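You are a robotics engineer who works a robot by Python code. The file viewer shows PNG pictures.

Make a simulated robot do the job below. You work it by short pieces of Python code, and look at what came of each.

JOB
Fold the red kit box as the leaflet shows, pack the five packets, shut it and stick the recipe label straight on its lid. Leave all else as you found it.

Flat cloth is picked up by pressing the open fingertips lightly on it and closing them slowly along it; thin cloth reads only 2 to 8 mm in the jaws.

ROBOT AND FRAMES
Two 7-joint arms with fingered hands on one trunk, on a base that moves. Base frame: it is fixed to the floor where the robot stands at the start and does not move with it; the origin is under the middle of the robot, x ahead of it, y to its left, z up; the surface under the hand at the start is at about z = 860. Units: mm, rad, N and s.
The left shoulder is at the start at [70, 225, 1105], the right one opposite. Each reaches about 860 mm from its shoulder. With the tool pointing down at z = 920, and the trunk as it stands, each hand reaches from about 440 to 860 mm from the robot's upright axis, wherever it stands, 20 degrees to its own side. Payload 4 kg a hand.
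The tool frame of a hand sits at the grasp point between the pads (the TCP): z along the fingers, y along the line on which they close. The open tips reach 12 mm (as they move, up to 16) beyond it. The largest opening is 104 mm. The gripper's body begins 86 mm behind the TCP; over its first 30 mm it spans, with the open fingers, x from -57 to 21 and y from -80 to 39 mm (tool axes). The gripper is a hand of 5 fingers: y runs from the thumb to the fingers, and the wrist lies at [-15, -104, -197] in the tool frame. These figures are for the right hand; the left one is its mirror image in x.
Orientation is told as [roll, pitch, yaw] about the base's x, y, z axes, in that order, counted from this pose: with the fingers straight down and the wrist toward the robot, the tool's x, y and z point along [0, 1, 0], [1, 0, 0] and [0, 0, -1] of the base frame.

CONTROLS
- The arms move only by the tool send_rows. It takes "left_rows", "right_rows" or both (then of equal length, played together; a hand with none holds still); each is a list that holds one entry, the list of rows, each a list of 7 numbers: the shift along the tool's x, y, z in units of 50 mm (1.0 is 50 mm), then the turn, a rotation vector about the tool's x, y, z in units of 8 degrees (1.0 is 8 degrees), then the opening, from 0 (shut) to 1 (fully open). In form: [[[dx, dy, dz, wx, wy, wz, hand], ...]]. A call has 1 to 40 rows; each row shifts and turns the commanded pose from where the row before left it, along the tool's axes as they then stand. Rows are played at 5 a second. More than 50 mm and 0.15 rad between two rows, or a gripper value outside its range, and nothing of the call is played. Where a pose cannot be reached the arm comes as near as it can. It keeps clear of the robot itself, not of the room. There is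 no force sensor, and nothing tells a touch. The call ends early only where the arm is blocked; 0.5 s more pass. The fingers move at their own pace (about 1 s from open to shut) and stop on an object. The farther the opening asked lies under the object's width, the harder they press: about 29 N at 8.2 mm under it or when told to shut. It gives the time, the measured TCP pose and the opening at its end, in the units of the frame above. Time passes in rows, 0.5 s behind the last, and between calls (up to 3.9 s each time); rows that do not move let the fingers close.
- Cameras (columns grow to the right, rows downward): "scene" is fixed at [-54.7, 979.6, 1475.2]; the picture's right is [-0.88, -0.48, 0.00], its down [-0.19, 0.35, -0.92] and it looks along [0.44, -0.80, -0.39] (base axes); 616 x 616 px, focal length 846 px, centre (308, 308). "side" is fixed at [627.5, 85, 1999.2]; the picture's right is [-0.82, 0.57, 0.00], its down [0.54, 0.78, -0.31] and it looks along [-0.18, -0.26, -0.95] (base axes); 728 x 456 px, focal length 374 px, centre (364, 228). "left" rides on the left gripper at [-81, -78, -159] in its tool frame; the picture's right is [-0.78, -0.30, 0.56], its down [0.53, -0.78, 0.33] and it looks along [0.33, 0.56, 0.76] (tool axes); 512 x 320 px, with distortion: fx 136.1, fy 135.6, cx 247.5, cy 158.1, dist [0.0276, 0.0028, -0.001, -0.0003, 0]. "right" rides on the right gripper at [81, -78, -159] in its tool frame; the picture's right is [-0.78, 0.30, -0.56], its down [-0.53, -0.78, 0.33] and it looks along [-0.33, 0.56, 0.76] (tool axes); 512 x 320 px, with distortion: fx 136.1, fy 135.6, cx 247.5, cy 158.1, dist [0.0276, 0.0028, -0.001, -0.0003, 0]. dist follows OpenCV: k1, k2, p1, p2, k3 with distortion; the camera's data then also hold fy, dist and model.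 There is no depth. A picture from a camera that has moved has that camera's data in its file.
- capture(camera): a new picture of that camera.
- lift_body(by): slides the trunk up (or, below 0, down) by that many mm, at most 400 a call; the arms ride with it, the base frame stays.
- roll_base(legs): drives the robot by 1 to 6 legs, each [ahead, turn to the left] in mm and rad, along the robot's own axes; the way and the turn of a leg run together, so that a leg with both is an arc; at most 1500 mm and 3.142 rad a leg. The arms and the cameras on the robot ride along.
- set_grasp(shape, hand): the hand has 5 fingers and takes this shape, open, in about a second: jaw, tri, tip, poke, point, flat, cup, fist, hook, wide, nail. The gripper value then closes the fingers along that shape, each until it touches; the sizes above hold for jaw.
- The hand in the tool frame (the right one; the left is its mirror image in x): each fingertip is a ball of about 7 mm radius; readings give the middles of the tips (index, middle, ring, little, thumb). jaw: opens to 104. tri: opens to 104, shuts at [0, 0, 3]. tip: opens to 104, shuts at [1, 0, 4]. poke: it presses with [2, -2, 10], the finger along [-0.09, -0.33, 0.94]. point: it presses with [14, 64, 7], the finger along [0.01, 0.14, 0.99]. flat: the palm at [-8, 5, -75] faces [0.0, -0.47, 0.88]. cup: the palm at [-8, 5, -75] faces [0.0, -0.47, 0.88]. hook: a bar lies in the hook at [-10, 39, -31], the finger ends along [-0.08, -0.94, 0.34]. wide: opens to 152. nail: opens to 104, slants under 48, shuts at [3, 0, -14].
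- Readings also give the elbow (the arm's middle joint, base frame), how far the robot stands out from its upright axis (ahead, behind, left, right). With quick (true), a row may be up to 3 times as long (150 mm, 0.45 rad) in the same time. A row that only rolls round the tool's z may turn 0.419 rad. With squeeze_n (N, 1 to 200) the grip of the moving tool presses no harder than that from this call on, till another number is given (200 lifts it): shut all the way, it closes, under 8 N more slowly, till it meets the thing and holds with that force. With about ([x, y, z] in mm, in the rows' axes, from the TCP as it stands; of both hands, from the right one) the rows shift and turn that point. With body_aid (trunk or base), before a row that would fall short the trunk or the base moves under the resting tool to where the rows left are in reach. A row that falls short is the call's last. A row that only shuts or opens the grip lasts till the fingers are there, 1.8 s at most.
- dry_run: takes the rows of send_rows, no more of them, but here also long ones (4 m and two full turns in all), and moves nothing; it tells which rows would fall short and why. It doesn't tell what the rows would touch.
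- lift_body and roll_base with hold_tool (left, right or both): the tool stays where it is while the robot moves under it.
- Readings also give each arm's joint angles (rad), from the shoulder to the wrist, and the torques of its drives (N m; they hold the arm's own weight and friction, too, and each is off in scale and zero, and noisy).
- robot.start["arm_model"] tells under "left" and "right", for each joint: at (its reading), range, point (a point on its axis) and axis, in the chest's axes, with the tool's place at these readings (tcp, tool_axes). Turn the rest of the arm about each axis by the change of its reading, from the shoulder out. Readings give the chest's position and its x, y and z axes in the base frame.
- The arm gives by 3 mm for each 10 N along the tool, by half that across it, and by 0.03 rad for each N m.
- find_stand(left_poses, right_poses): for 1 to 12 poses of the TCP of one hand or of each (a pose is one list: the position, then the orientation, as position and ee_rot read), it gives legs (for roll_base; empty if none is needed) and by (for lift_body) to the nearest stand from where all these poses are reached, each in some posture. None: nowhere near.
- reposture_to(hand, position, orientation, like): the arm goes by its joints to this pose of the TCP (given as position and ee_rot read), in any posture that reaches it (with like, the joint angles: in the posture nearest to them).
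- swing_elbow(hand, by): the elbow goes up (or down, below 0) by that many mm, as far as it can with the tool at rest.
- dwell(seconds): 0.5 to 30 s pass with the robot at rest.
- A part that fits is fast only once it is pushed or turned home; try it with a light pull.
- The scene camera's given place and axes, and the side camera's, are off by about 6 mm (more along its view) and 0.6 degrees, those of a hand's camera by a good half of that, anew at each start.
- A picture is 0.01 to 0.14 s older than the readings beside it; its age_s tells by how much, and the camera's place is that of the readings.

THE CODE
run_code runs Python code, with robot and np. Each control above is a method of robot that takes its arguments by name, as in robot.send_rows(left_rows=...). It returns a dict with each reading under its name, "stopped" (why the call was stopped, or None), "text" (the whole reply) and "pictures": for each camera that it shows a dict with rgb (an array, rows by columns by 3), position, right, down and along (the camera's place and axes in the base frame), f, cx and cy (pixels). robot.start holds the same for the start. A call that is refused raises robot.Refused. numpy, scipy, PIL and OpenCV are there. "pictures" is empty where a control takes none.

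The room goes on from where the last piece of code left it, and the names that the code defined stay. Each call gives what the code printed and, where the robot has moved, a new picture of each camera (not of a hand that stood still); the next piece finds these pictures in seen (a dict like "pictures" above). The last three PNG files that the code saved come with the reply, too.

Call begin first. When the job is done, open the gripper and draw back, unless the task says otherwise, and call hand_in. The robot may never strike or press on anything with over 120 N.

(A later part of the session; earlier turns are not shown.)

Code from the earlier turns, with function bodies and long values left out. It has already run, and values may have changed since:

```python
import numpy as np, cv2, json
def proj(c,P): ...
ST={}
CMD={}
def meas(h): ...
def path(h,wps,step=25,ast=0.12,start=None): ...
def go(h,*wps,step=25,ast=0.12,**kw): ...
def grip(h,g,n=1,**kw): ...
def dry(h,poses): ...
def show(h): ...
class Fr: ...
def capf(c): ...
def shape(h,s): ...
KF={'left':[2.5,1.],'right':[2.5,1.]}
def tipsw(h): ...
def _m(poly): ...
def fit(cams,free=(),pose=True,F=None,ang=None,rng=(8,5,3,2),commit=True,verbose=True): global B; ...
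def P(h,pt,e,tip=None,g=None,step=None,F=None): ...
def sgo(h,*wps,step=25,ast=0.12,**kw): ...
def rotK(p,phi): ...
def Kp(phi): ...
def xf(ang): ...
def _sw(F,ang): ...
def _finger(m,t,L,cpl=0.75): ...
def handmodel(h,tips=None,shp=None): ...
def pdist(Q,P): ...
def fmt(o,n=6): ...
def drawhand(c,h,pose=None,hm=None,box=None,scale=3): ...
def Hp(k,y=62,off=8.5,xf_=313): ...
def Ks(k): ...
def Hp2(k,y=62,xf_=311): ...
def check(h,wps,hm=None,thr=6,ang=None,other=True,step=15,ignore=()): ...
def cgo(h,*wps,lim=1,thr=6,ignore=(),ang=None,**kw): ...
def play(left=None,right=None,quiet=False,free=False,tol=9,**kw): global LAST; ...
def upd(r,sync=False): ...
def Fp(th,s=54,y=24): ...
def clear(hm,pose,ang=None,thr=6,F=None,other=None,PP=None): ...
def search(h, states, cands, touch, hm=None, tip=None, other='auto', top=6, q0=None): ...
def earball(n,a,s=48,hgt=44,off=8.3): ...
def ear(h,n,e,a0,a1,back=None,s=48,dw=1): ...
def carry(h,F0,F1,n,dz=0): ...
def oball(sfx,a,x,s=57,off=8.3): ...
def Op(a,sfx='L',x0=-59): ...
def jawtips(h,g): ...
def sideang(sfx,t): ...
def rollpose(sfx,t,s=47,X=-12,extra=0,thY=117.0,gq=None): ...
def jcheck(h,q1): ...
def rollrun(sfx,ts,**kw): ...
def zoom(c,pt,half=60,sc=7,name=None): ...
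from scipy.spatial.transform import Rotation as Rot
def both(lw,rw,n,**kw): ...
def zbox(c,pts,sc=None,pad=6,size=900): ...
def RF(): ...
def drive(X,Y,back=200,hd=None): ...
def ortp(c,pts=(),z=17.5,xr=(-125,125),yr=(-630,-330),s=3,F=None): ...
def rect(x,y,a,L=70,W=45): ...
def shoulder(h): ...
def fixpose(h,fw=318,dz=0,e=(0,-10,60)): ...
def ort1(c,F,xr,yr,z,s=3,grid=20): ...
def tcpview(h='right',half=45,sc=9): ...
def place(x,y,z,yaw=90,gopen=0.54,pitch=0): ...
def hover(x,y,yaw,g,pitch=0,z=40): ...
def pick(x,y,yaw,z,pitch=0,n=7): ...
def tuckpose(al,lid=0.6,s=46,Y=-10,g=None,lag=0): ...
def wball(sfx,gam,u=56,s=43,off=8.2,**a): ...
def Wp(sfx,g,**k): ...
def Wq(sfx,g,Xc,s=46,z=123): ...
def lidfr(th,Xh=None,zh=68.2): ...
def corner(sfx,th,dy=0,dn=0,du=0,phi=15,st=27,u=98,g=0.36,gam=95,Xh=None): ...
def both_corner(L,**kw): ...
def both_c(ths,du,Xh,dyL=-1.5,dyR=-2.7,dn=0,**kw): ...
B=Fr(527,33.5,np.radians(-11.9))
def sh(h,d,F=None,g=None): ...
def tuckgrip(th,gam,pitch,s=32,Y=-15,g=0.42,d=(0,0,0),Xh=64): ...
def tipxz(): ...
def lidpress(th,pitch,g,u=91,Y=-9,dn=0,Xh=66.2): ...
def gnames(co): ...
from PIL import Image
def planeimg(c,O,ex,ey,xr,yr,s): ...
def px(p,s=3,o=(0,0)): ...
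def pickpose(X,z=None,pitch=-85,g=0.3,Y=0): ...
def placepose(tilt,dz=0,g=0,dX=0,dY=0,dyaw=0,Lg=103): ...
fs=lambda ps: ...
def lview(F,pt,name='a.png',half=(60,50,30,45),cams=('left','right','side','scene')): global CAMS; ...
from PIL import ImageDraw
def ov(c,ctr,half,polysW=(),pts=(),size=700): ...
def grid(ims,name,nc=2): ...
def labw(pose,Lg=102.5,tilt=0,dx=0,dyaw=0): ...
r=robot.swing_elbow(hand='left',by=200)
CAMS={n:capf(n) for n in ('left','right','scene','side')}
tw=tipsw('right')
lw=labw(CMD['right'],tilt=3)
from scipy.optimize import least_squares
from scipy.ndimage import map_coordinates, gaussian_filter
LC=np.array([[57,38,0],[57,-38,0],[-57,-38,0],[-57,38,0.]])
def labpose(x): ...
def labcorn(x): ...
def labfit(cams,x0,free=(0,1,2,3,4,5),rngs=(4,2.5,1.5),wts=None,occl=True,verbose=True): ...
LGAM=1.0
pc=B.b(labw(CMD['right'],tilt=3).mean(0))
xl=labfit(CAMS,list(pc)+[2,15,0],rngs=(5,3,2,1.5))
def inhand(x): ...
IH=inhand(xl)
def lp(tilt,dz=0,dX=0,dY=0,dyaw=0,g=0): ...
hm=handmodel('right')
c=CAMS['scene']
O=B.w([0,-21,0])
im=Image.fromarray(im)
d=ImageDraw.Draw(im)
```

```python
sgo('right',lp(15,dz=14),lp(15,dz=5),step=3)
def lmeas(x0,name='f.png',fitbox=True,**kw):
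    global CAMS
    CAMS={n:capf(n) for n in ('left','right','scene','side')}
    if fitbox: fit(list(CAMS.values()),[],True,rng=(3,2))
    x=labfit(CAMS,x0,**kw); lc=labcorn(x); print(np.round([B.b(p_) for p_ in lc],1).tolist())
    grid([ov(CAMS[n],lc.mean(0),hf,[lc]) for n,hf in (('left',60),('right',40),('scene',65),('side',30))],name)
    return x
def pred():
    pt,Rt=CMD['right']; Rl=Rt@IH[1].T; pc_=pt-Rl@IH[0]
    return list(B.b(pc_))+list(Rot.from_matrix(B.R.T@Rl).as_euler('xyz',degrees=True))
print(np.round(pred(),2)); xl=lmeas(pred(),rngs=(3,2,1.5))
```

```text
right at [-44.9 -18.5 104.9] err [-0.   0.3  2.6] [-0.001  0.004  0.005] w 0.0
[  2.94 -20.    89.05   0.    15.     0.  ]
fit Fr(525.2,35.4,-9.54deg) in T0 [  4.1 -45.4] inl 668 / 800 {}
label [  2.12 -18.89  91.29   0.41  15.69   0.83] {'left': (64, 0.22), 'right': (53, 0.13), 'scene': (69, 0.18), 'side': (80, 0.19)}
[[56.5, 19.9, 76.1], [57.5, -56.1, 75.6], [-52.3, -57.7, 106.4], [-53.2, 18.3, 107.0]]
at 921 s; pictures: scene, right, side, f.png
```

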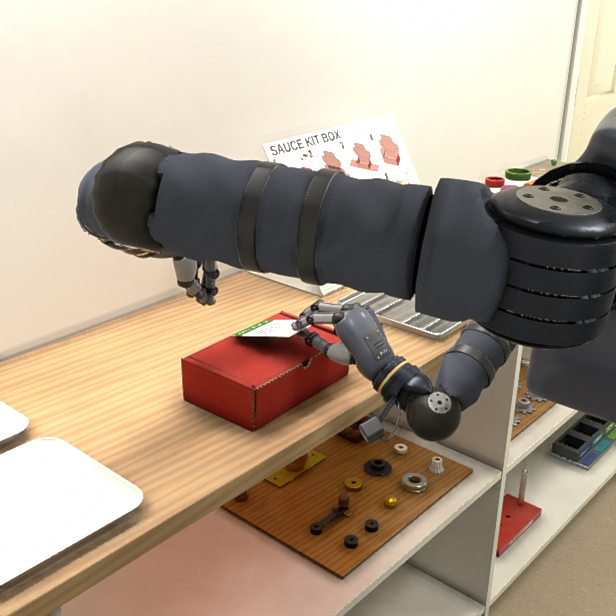

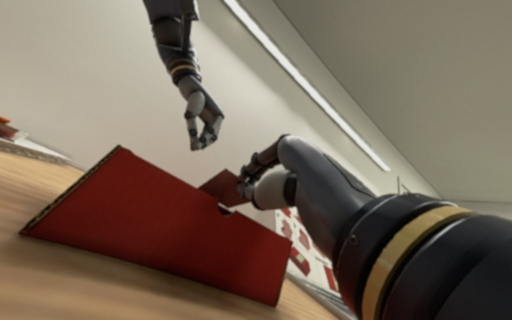

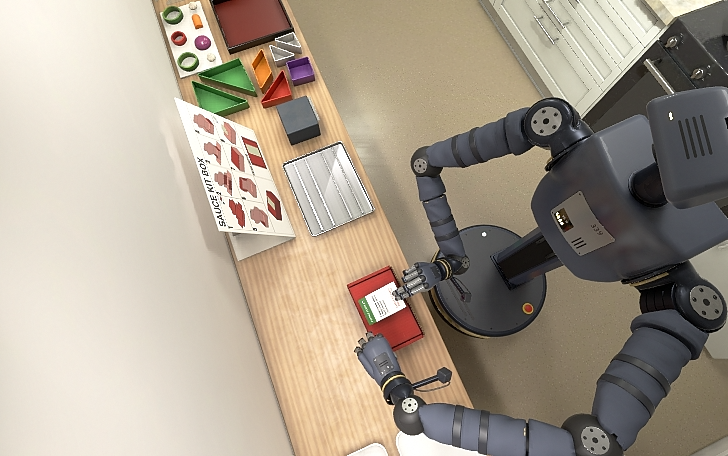

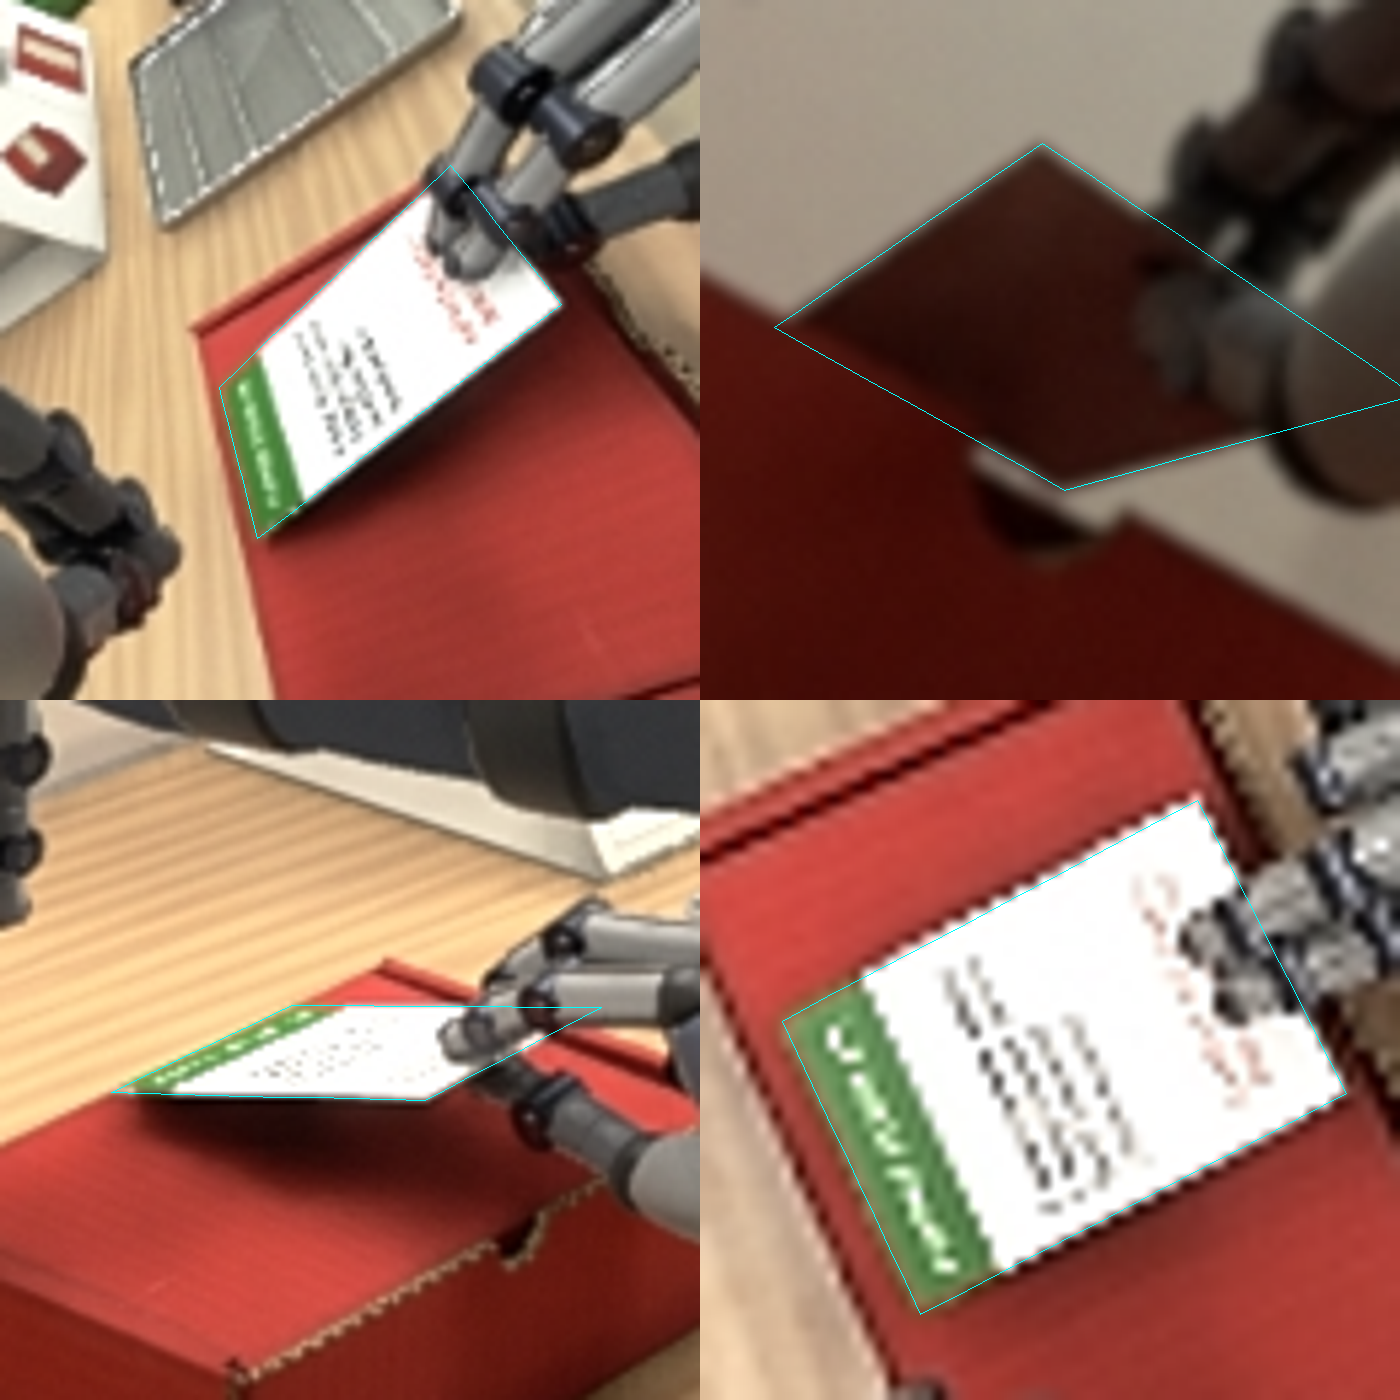

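```python
IH=inhand(xl)
sgo('right',lp(15,dz=4),lp(15,dz=3),lp(15,dz=3),step=3)
shape('left','tip'); grip('left',0.33,5); tl=np.array(ST['left_fingertips']); print(tl)
def lpress(X,Y,z,g=0.33,yaw=-90,pitch=0):
    mid=(tl[0]+tl[4])/2; v=tl[0]-tl[4]; v/=np.linalg.norm(v)
    zt=np.array([0,0,1.])-v*v[2]; zt/=np.linalg.norm(zt); Rt=np.stack([np.cross(v,zt),v,zt],1)
    R=B.r(0,pitch,yaw)@Rt.T; return (B.w([X,Y,z])-R@mid,R,g)
print(dry('left',path('left',[lpress(52,10,120),lpress(52,-20,100),lpress(52,-20,75)])))
cgo('left',lpress(54,10,125),lpress(52,-20,100),step=15,free=True); show('left')
print(np.round([B.b(t) for t in tipsw('left')],1))
xl=lmeas(pred(),rngs=(3,2,1.5))
```

```text
right at [-44.4 -20.   99.9] err [ 0.  -0.8  2.4] [-0.002 -0.     0.001] w 0.0
left at [ 61.6  68.5 149.2] err [ 1.2  0.3 -0.7] [0.001 0.001 0.001] w 32.7
[[  0.3  23.6   4.2]
 [  9.5  -3.7 -47.4]
 [ 25.1  -6.8 -55.9]
 [ 37.5  -7.9 -62. ]
 [  0.4 -25.2   3.3]]
every row is in reach
left fingertips at the last pose, as now bent (base frame): [[570.0, -18.0, 934.0], [584.0, 9.0, 984.0], [600.0, 9.0, 993.0], [612.0, 9.0, 999.0], [578.0, 30.0, 934.0]]
left clearance: ok
left at [ 54.4 -22.1 102.9] err [ 2.7 -1.4 -0.9] [0.001 0.001 0.003] w 32.7
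left [575.1, 4.6, 962.9] [-0.001, -0.018, -1.732] q [1.51, 0.106, -1.84, 0.845, 2.314, -0.937, -1.103] elbow [404.3, 335.3, 1232.4]
[[ 54.8 -45.8  99.1]
 [ 63.9 -17.5 150.2]
 [ 79.5 -14.2 158.6]
 [ 91.9 -12.9 164.7]
 [ 54.6   3.   99.1]]
fit Fr(525.1,35.2,-9.82deg) in T0 [  4.  -45.7] inl 569 / 707 {}
label [  3.92 -18.78  86.07  -0.71  15.4    0.88] {'left': (73, 0.16), 'right': (33, 0.63), 'scene': (50, 0.24), 'side': (56, 0.37)}
[[58.2, 20.1, 70.5], [59.6, -55.9, 71.4], [-50.3, -57.6, 101.7], [-51.7, 18.4, 100.8]]
at 928 s; pictures: scene, right, left, side, f.png
```

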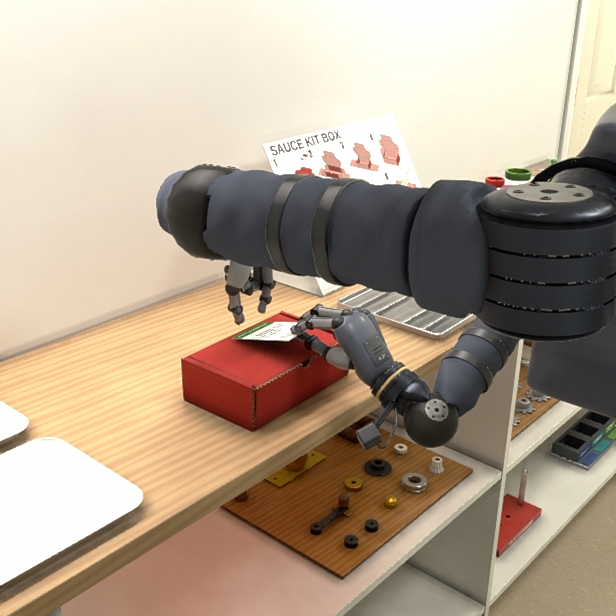

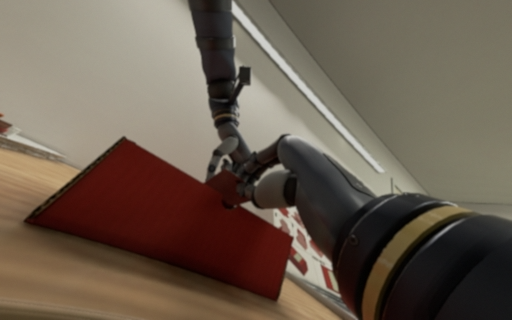

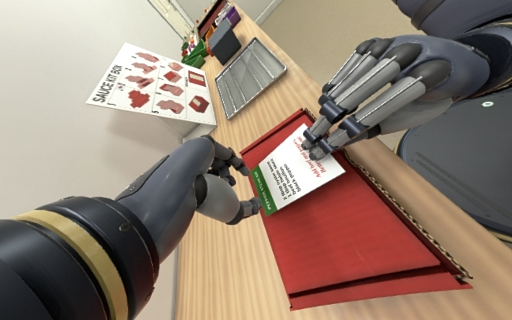

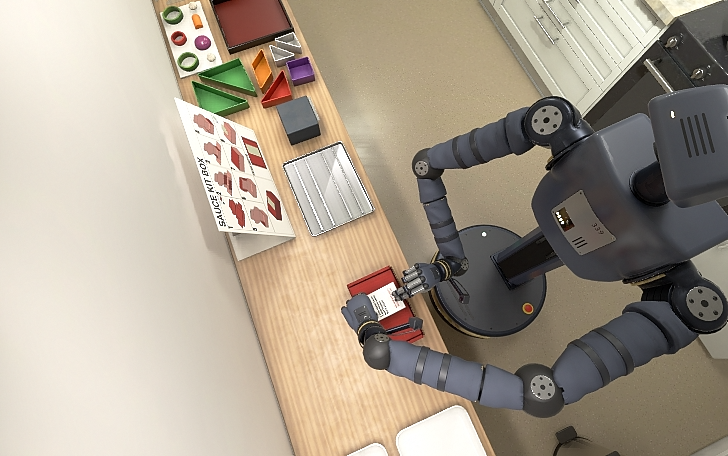

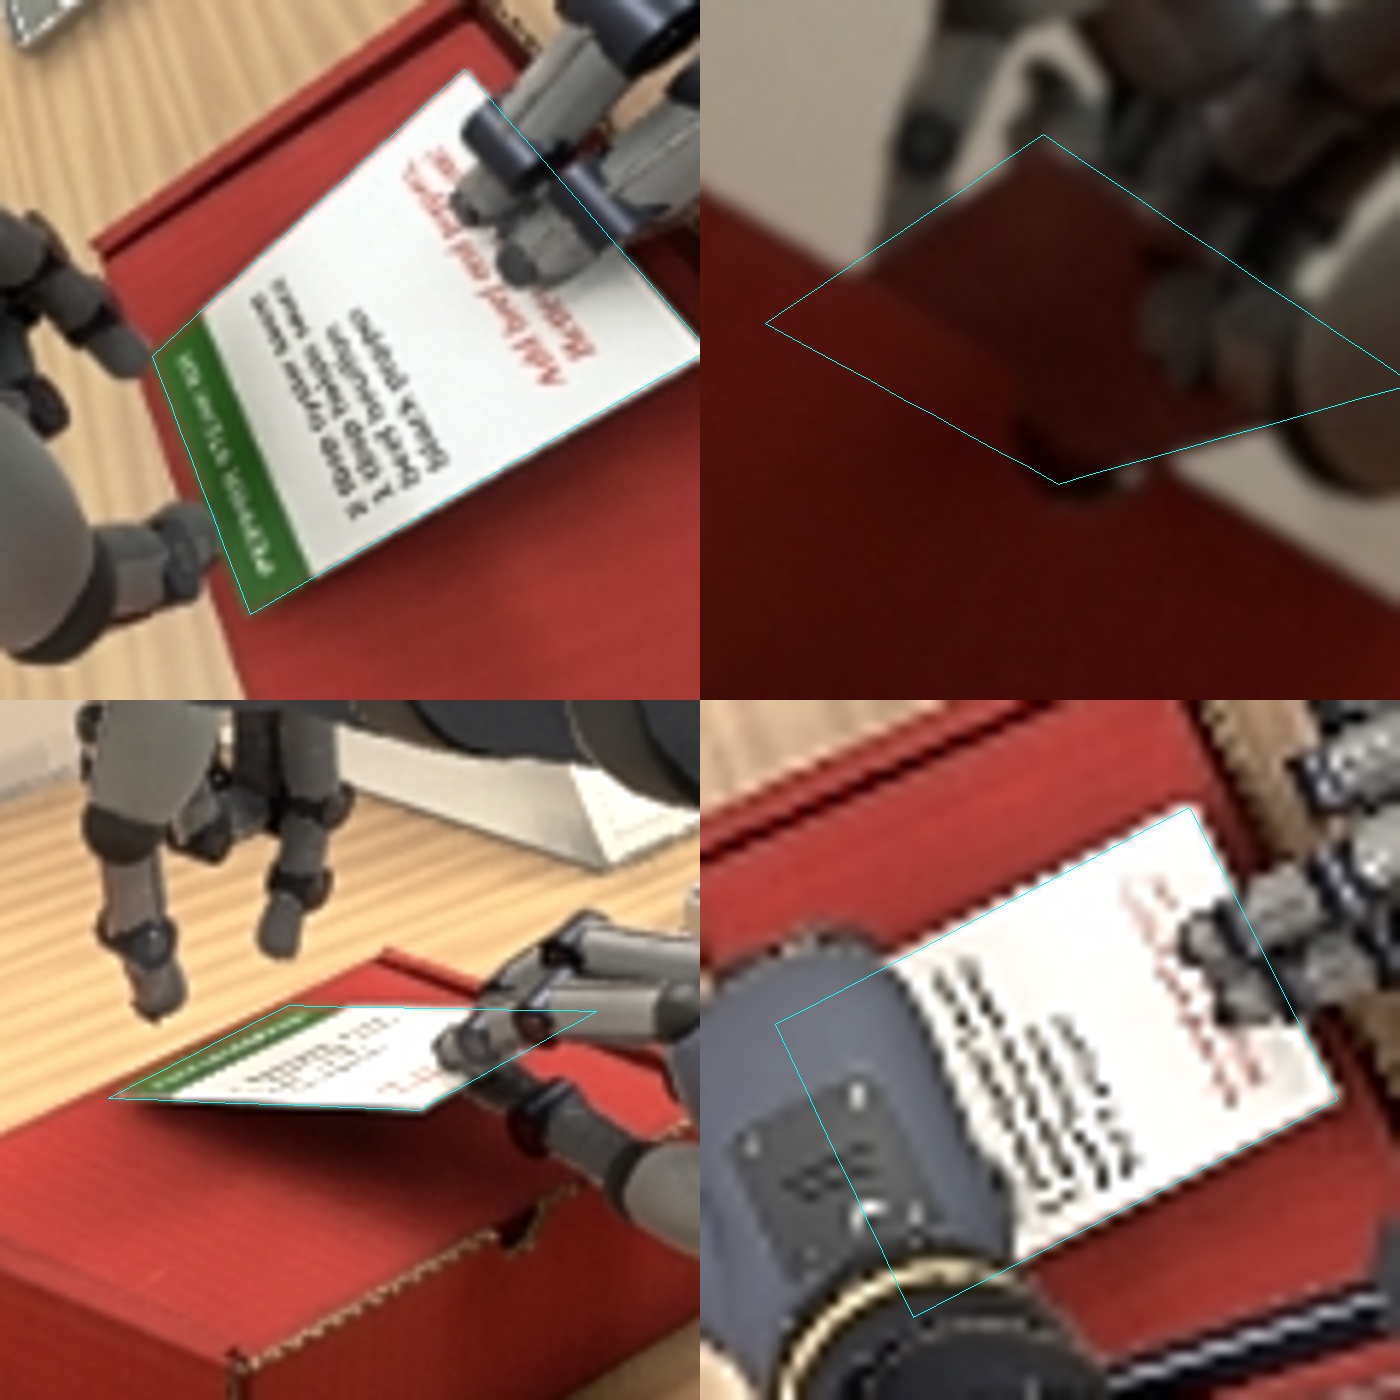

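```python
B=Fr(525.1,35.5,np.radians(-9.53))
def camadj(c,v):
    c2=dict(c); Q=Rot.from_rotvec(np.radians(v[3:])).as_matrix(); c2['position']=np.array(c['position'])+v[:3]
    for k in ('right','down','along'): c2[k]=Q@np.array(c[k])
    return c2
def edgepts(c,segs,rg,n=30):
    img=gaussian_filter(c['rgb'].astype(float),(0.5,0.5,0)); out=[]
    for a,b in segs:
        Pw=np.linspace(a,b,n); T_=(b-a)/np.linalg.norm(b-a)
        uv=np.asarray(proj(c,Pw)); t=np.asarray(proj(c,Pw+T_))-uv; t/=np.linalg.norm(t,axis=1)[:,None]; nn=np.stack([-t[:,1],t[:,0]],1)
        ds=np.arange(-rg-0.5,rg+0.51,0.25); q=uv[:,None]+ds[None,:,None]*nn[:,None]
        pr=sum(np.stack([map_coordinates(img[...,k],[q[...,1]+o*t[:,1:2],q[...,0]+o*t[:,0:1]],order=1,mode='nearest') for k in range(3)],-1) for o in (-1,0,1))/3
        gr=np.linalg.norm(pr[:,4:]-pr[:,:-4],axis=-1); dd=ds[2:-2]; j=gr.argmax(1); ok=(gr.max(1)>8)&(j>0)&(j<len(dd)-1)
        w_=np.clip(gr-0.7*gr.max(1)[:,None],0,None); d=(w_*dd).sum(1)/np.maximum(w_.sum(1),1e-9)
        out.append((Pw[ok],(uv+d[:,None]*nn)[ok],nn[ok]))
    return out
def lidortho(c,name='g.png',z0=69.4,sl=-0.03,extra=()):
    ex_=B.R@np.array([0,-1.,0]); ey_=B.R@np.array([1,0,-sl]); O=B.w([0,0,z0+sl*66.5]); s=6
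    im=Image.fromarray(planeimg(c,O,ex_,ey_,(-120,120),(-85,85),s)); d=ImageDraw.Draw(im)
    f=lambda X,Y:((-Y+120)*s,(85-X)*s)
    for pl in ([(66.5,98),(66.5,-98),(-63.5,-98),(-63.5,98)],[(58,18),(58,-58),(-56,-58),(-56,18)])+tuple(extra):
        d.line([f(*p_) for p_ in pl+pl[:1]],fill=(0,255,255),width=1)
    im.save(name); return im
lidortho(CAMS['left']);
```

```text
at 928 s; pictures: g.png
```

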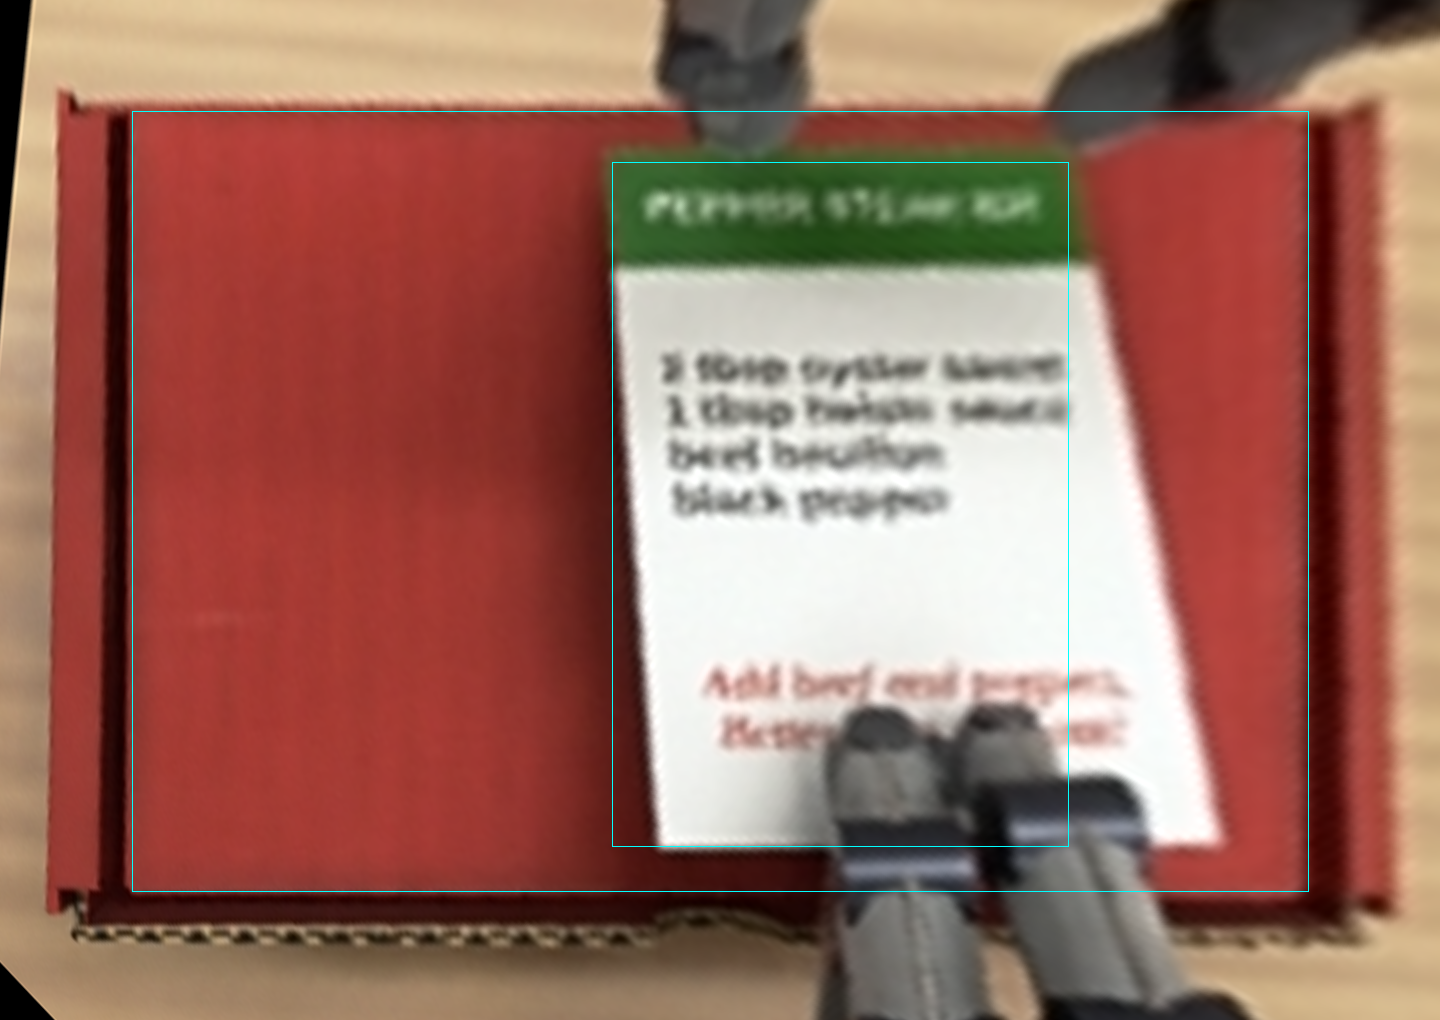

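```python
w=sh('right',[-0.6,-0.6,-3.0],g=0)
go('right',w,w,step=1.5,tol=15)
go('left',lpress(51,-20,86),lpress(51,-20,82),step=4)
print(np.round([B.b(t) for t in tipsw('left')],1)[[0,4]])
CAMS={n:capf(n) for n in ('left','right','scene','side')}
lidortho(CAMS['left'])
grid([ov(CAMS[n],B.w([30,-20,78]),hf) for n,hf in (('left',60),('scene',50))],'f.png')
```

```text
right at [-44.8 -21.4  96. ] err [ 0.1 -1.6  1.5] [-0.002 -0.002  0.   ] w 0.0
left at [ 51.4 -20.7  87.1] err [0.8 0.  1.3] [ 0.    -0.001  0.003] w 33.0
[[ 51.9 -44.3  83.3]
 [ 51.7   4.5  83.3]]
at 930 s; pictures: scene, right, left, side, g.png, f.png
```

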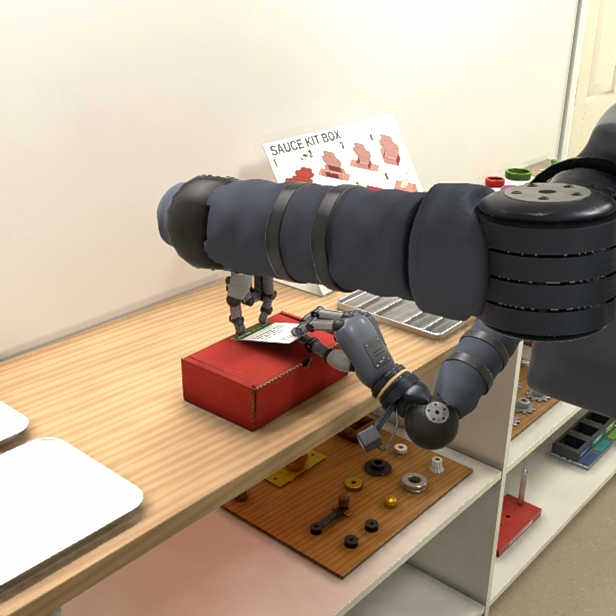

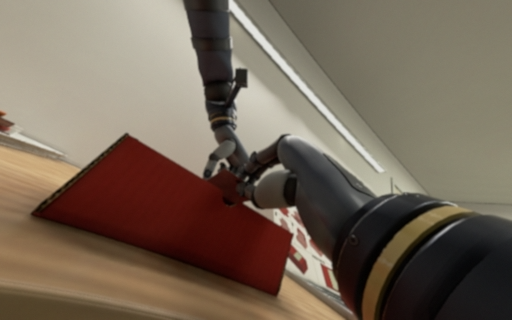

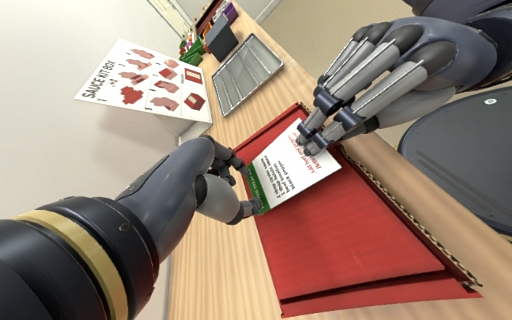

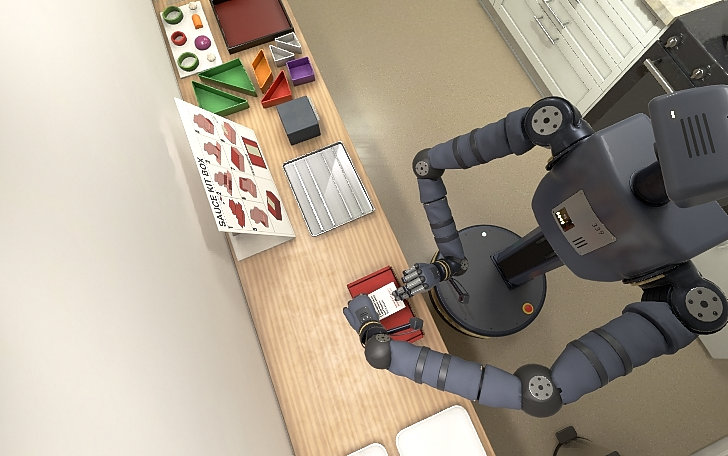

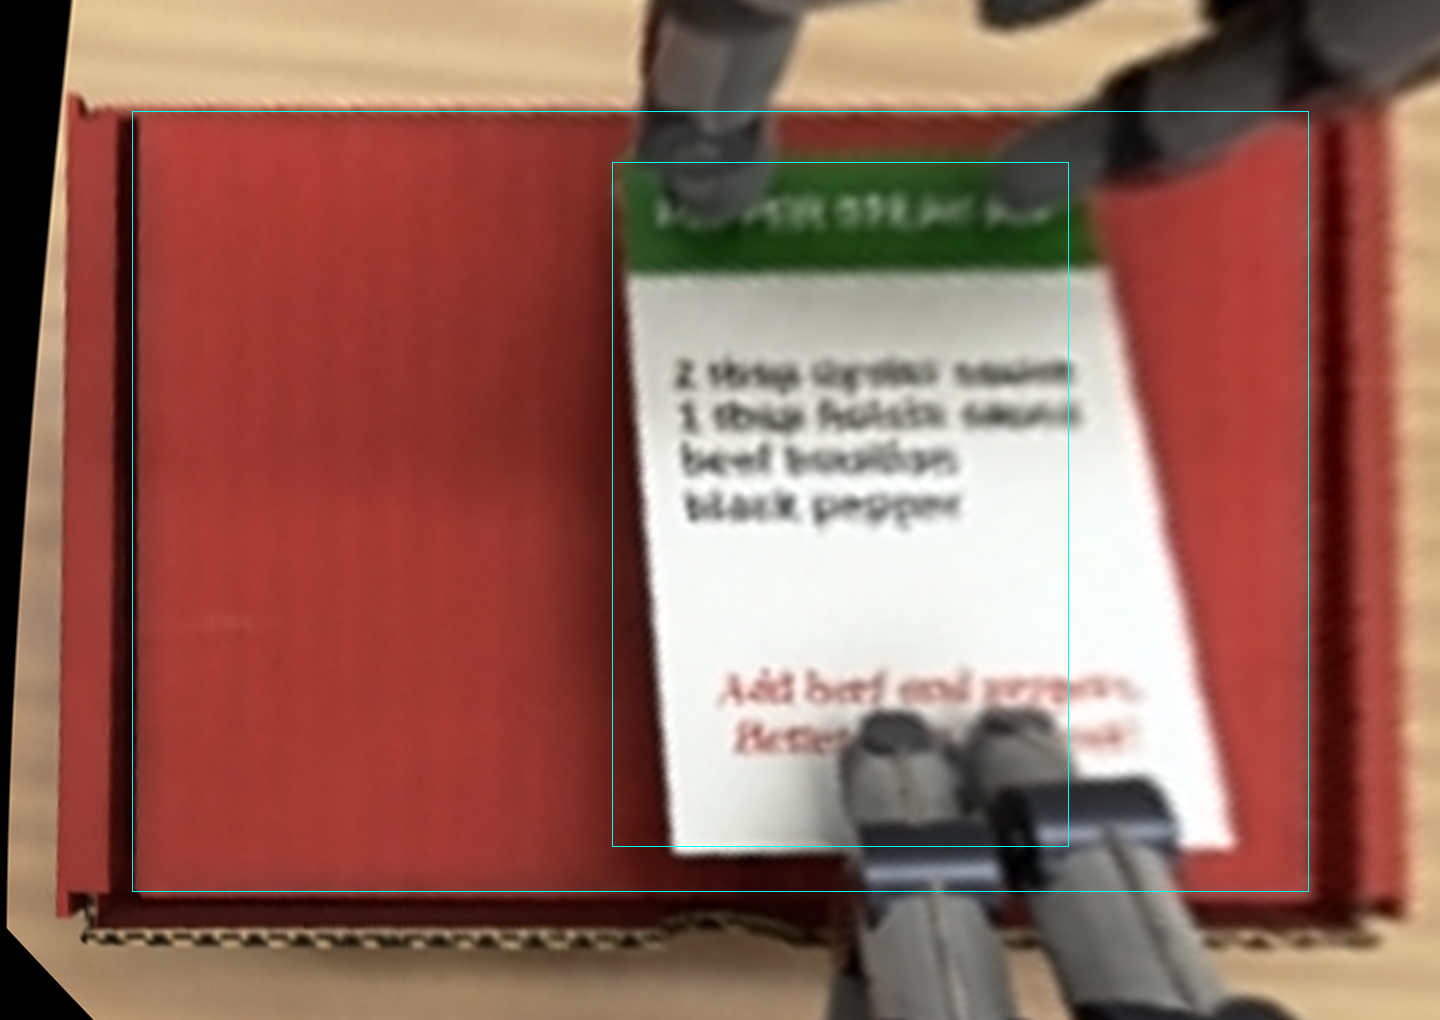

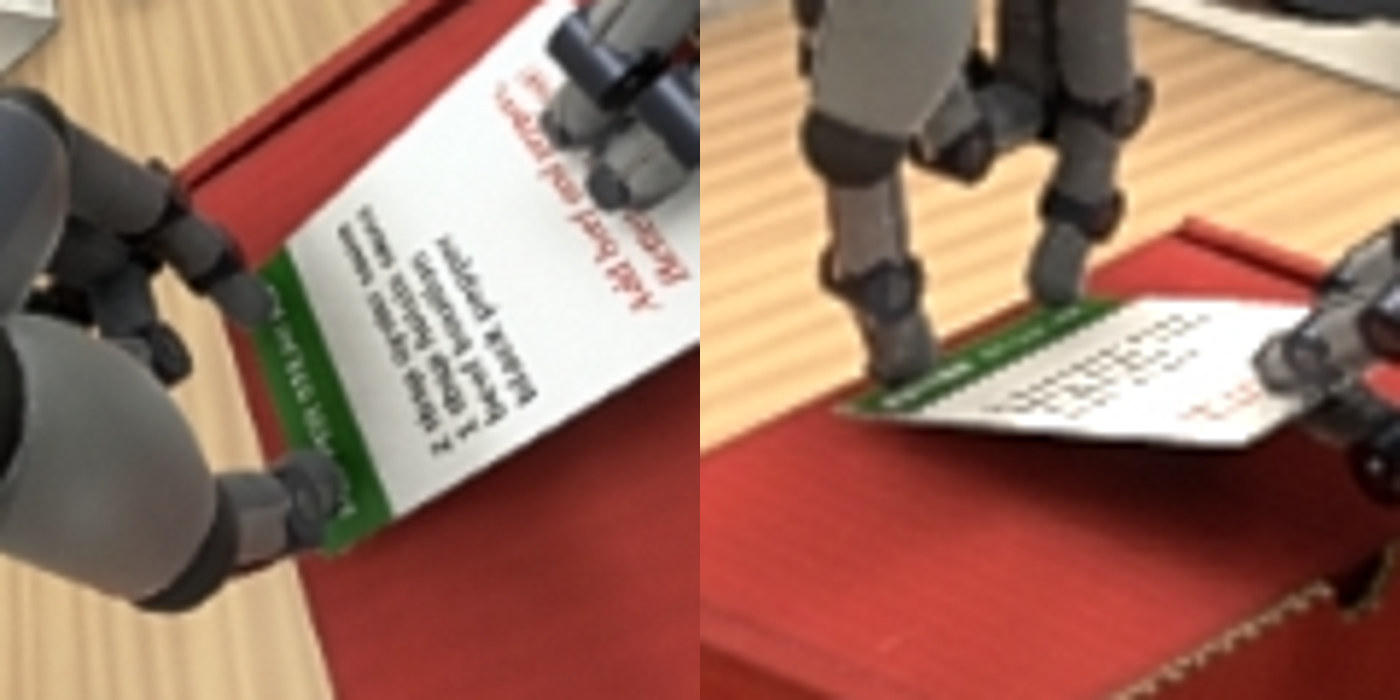

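```python
go('left',lpress(51,-20,78),lpress(51,-20,75),lpress(51,-20,75),step=1.5,tol=15)
print(np.round([B.b(t) for t in tipsw('left')],1)[[0,4]])
CAMS={n:capf(n) for n in ('left','right','scene','side')}
lidortho(CAMS['left'])
grid([ov(CAMS[n],B.w([10,-20,78]),hf) for n,hf in (('left',70),('scene',60))],'f.png')
```

```text
left at [ 50.8 -20.7  83.9] err [0.2 0.  5.1] [ 0.001 -0.003  0.005] w 34.2
[[ 51.3 -44.3  80.1]
 [ 50.8   5.   80.8]]
at 932 s; pictures: scene, side, g.png, f.png
```

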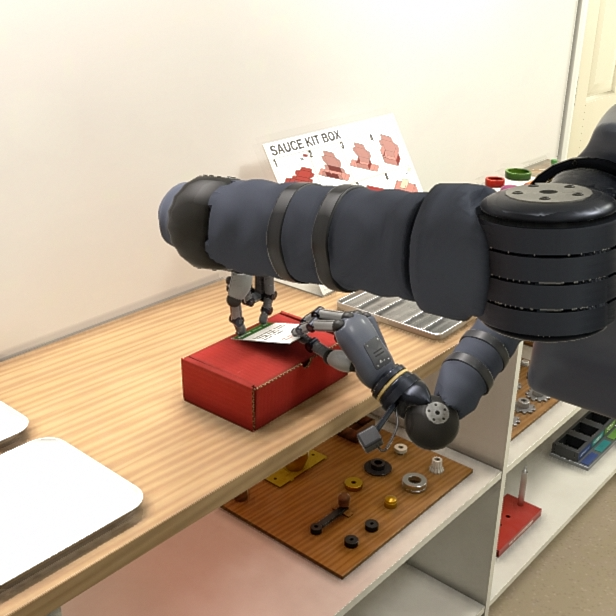

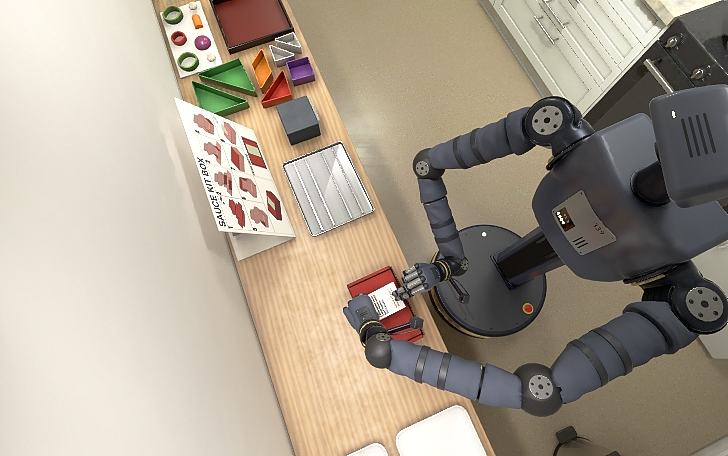

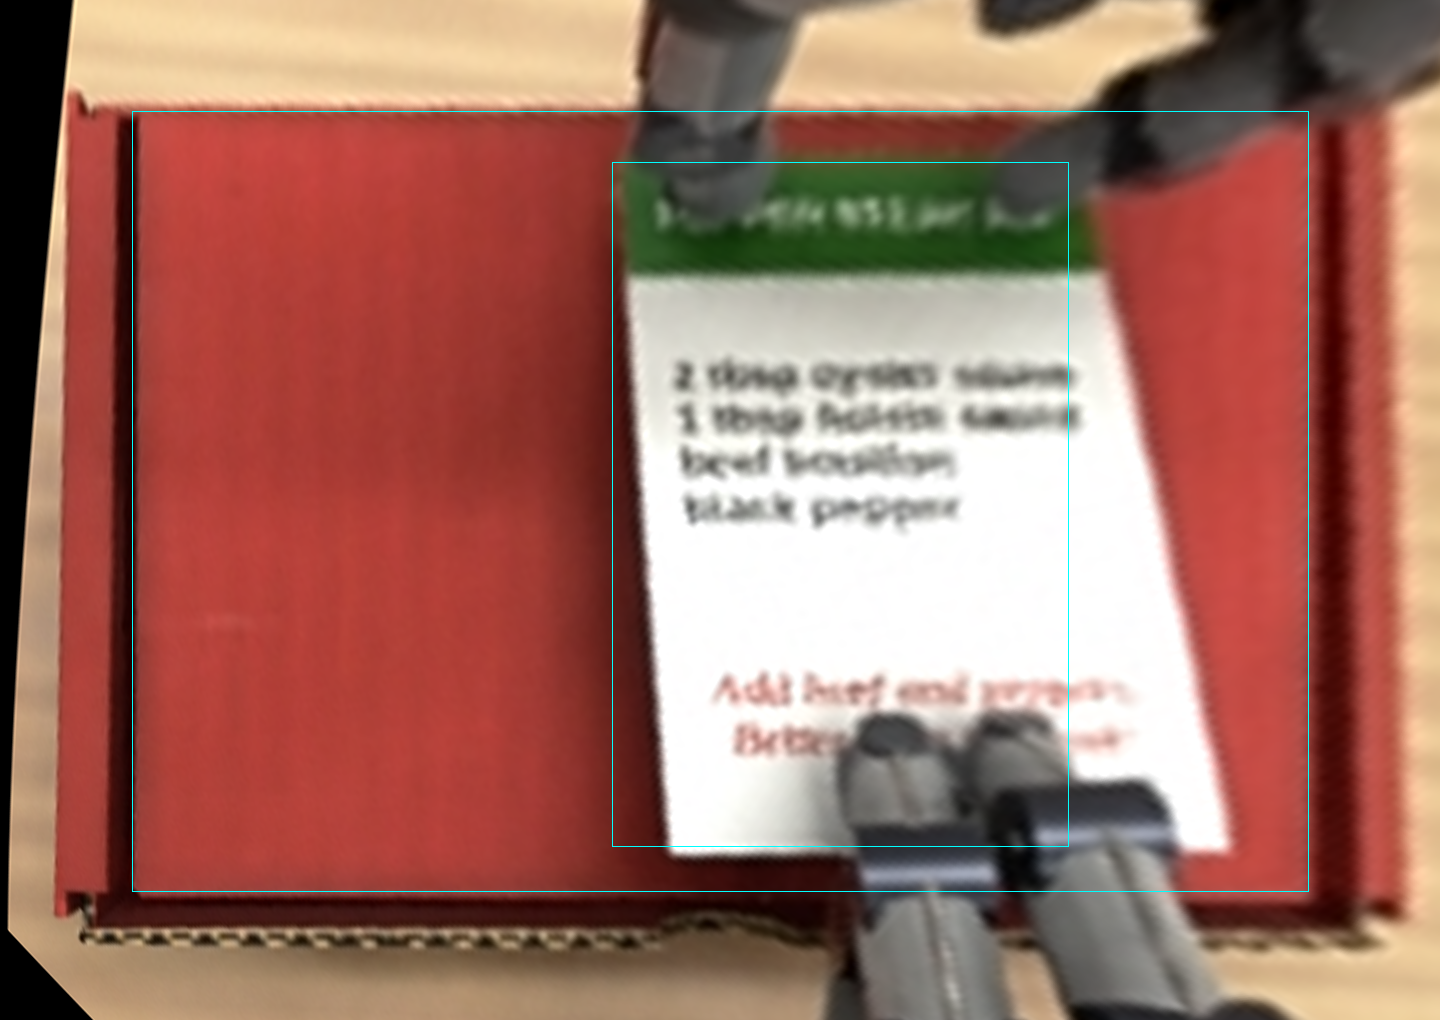

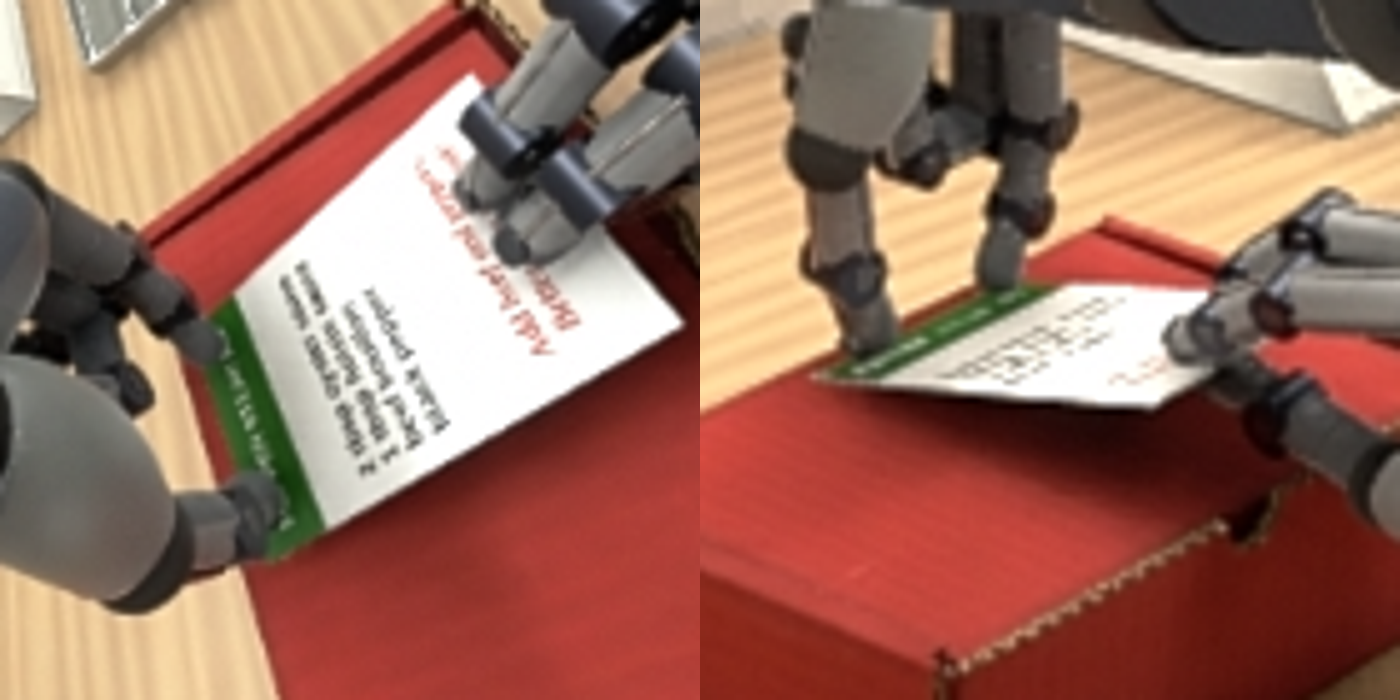

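```python
pr_,Rr_=CMD['right']
W=[(pr_+B.R@np.array([dx,0,dz]),Rr_,g) for dx,dz,g in [(0,0.5,0.03),(0,2,0.07),(0,3.5,0.11),(0,4,0.12),(0,4,0.12),(-3,4,0.12),(-6,3.5,0.12),(-9,3,0.12),(-12,2,0.12),(-15,1,0.12),(-18,0,0.12),(-21,-1,0.12),(-25,-2,0.12),(-30,-2,0.12),(-38,-2,0.12),(-48,-2,0.12)]]
r=play(right=W,tol=15)
print(np.round([B.b(t) for t in tipsw('left')],1)[[0,4]])
CAMS={n:capf(n) for n in ('left','right','scene','side')}
lidortho(CAMS['left'])
grid([ov(CAMS[n],B.w([0,-20,70]),hf) for n,hf in (('left',70),('scene',60))],'f.png')
```

```text
right at [-92.8 -20.3  94.5] err [ 0.1 -0.5  2. ] [-0.002 -0.001 -0.003] w 12.1
[[ 49.8 -44.7  78.3]
 [ 48.4   3.7  77.9]]
at 937 s; pictures: scene, right, left, side, g.png, f.png
```

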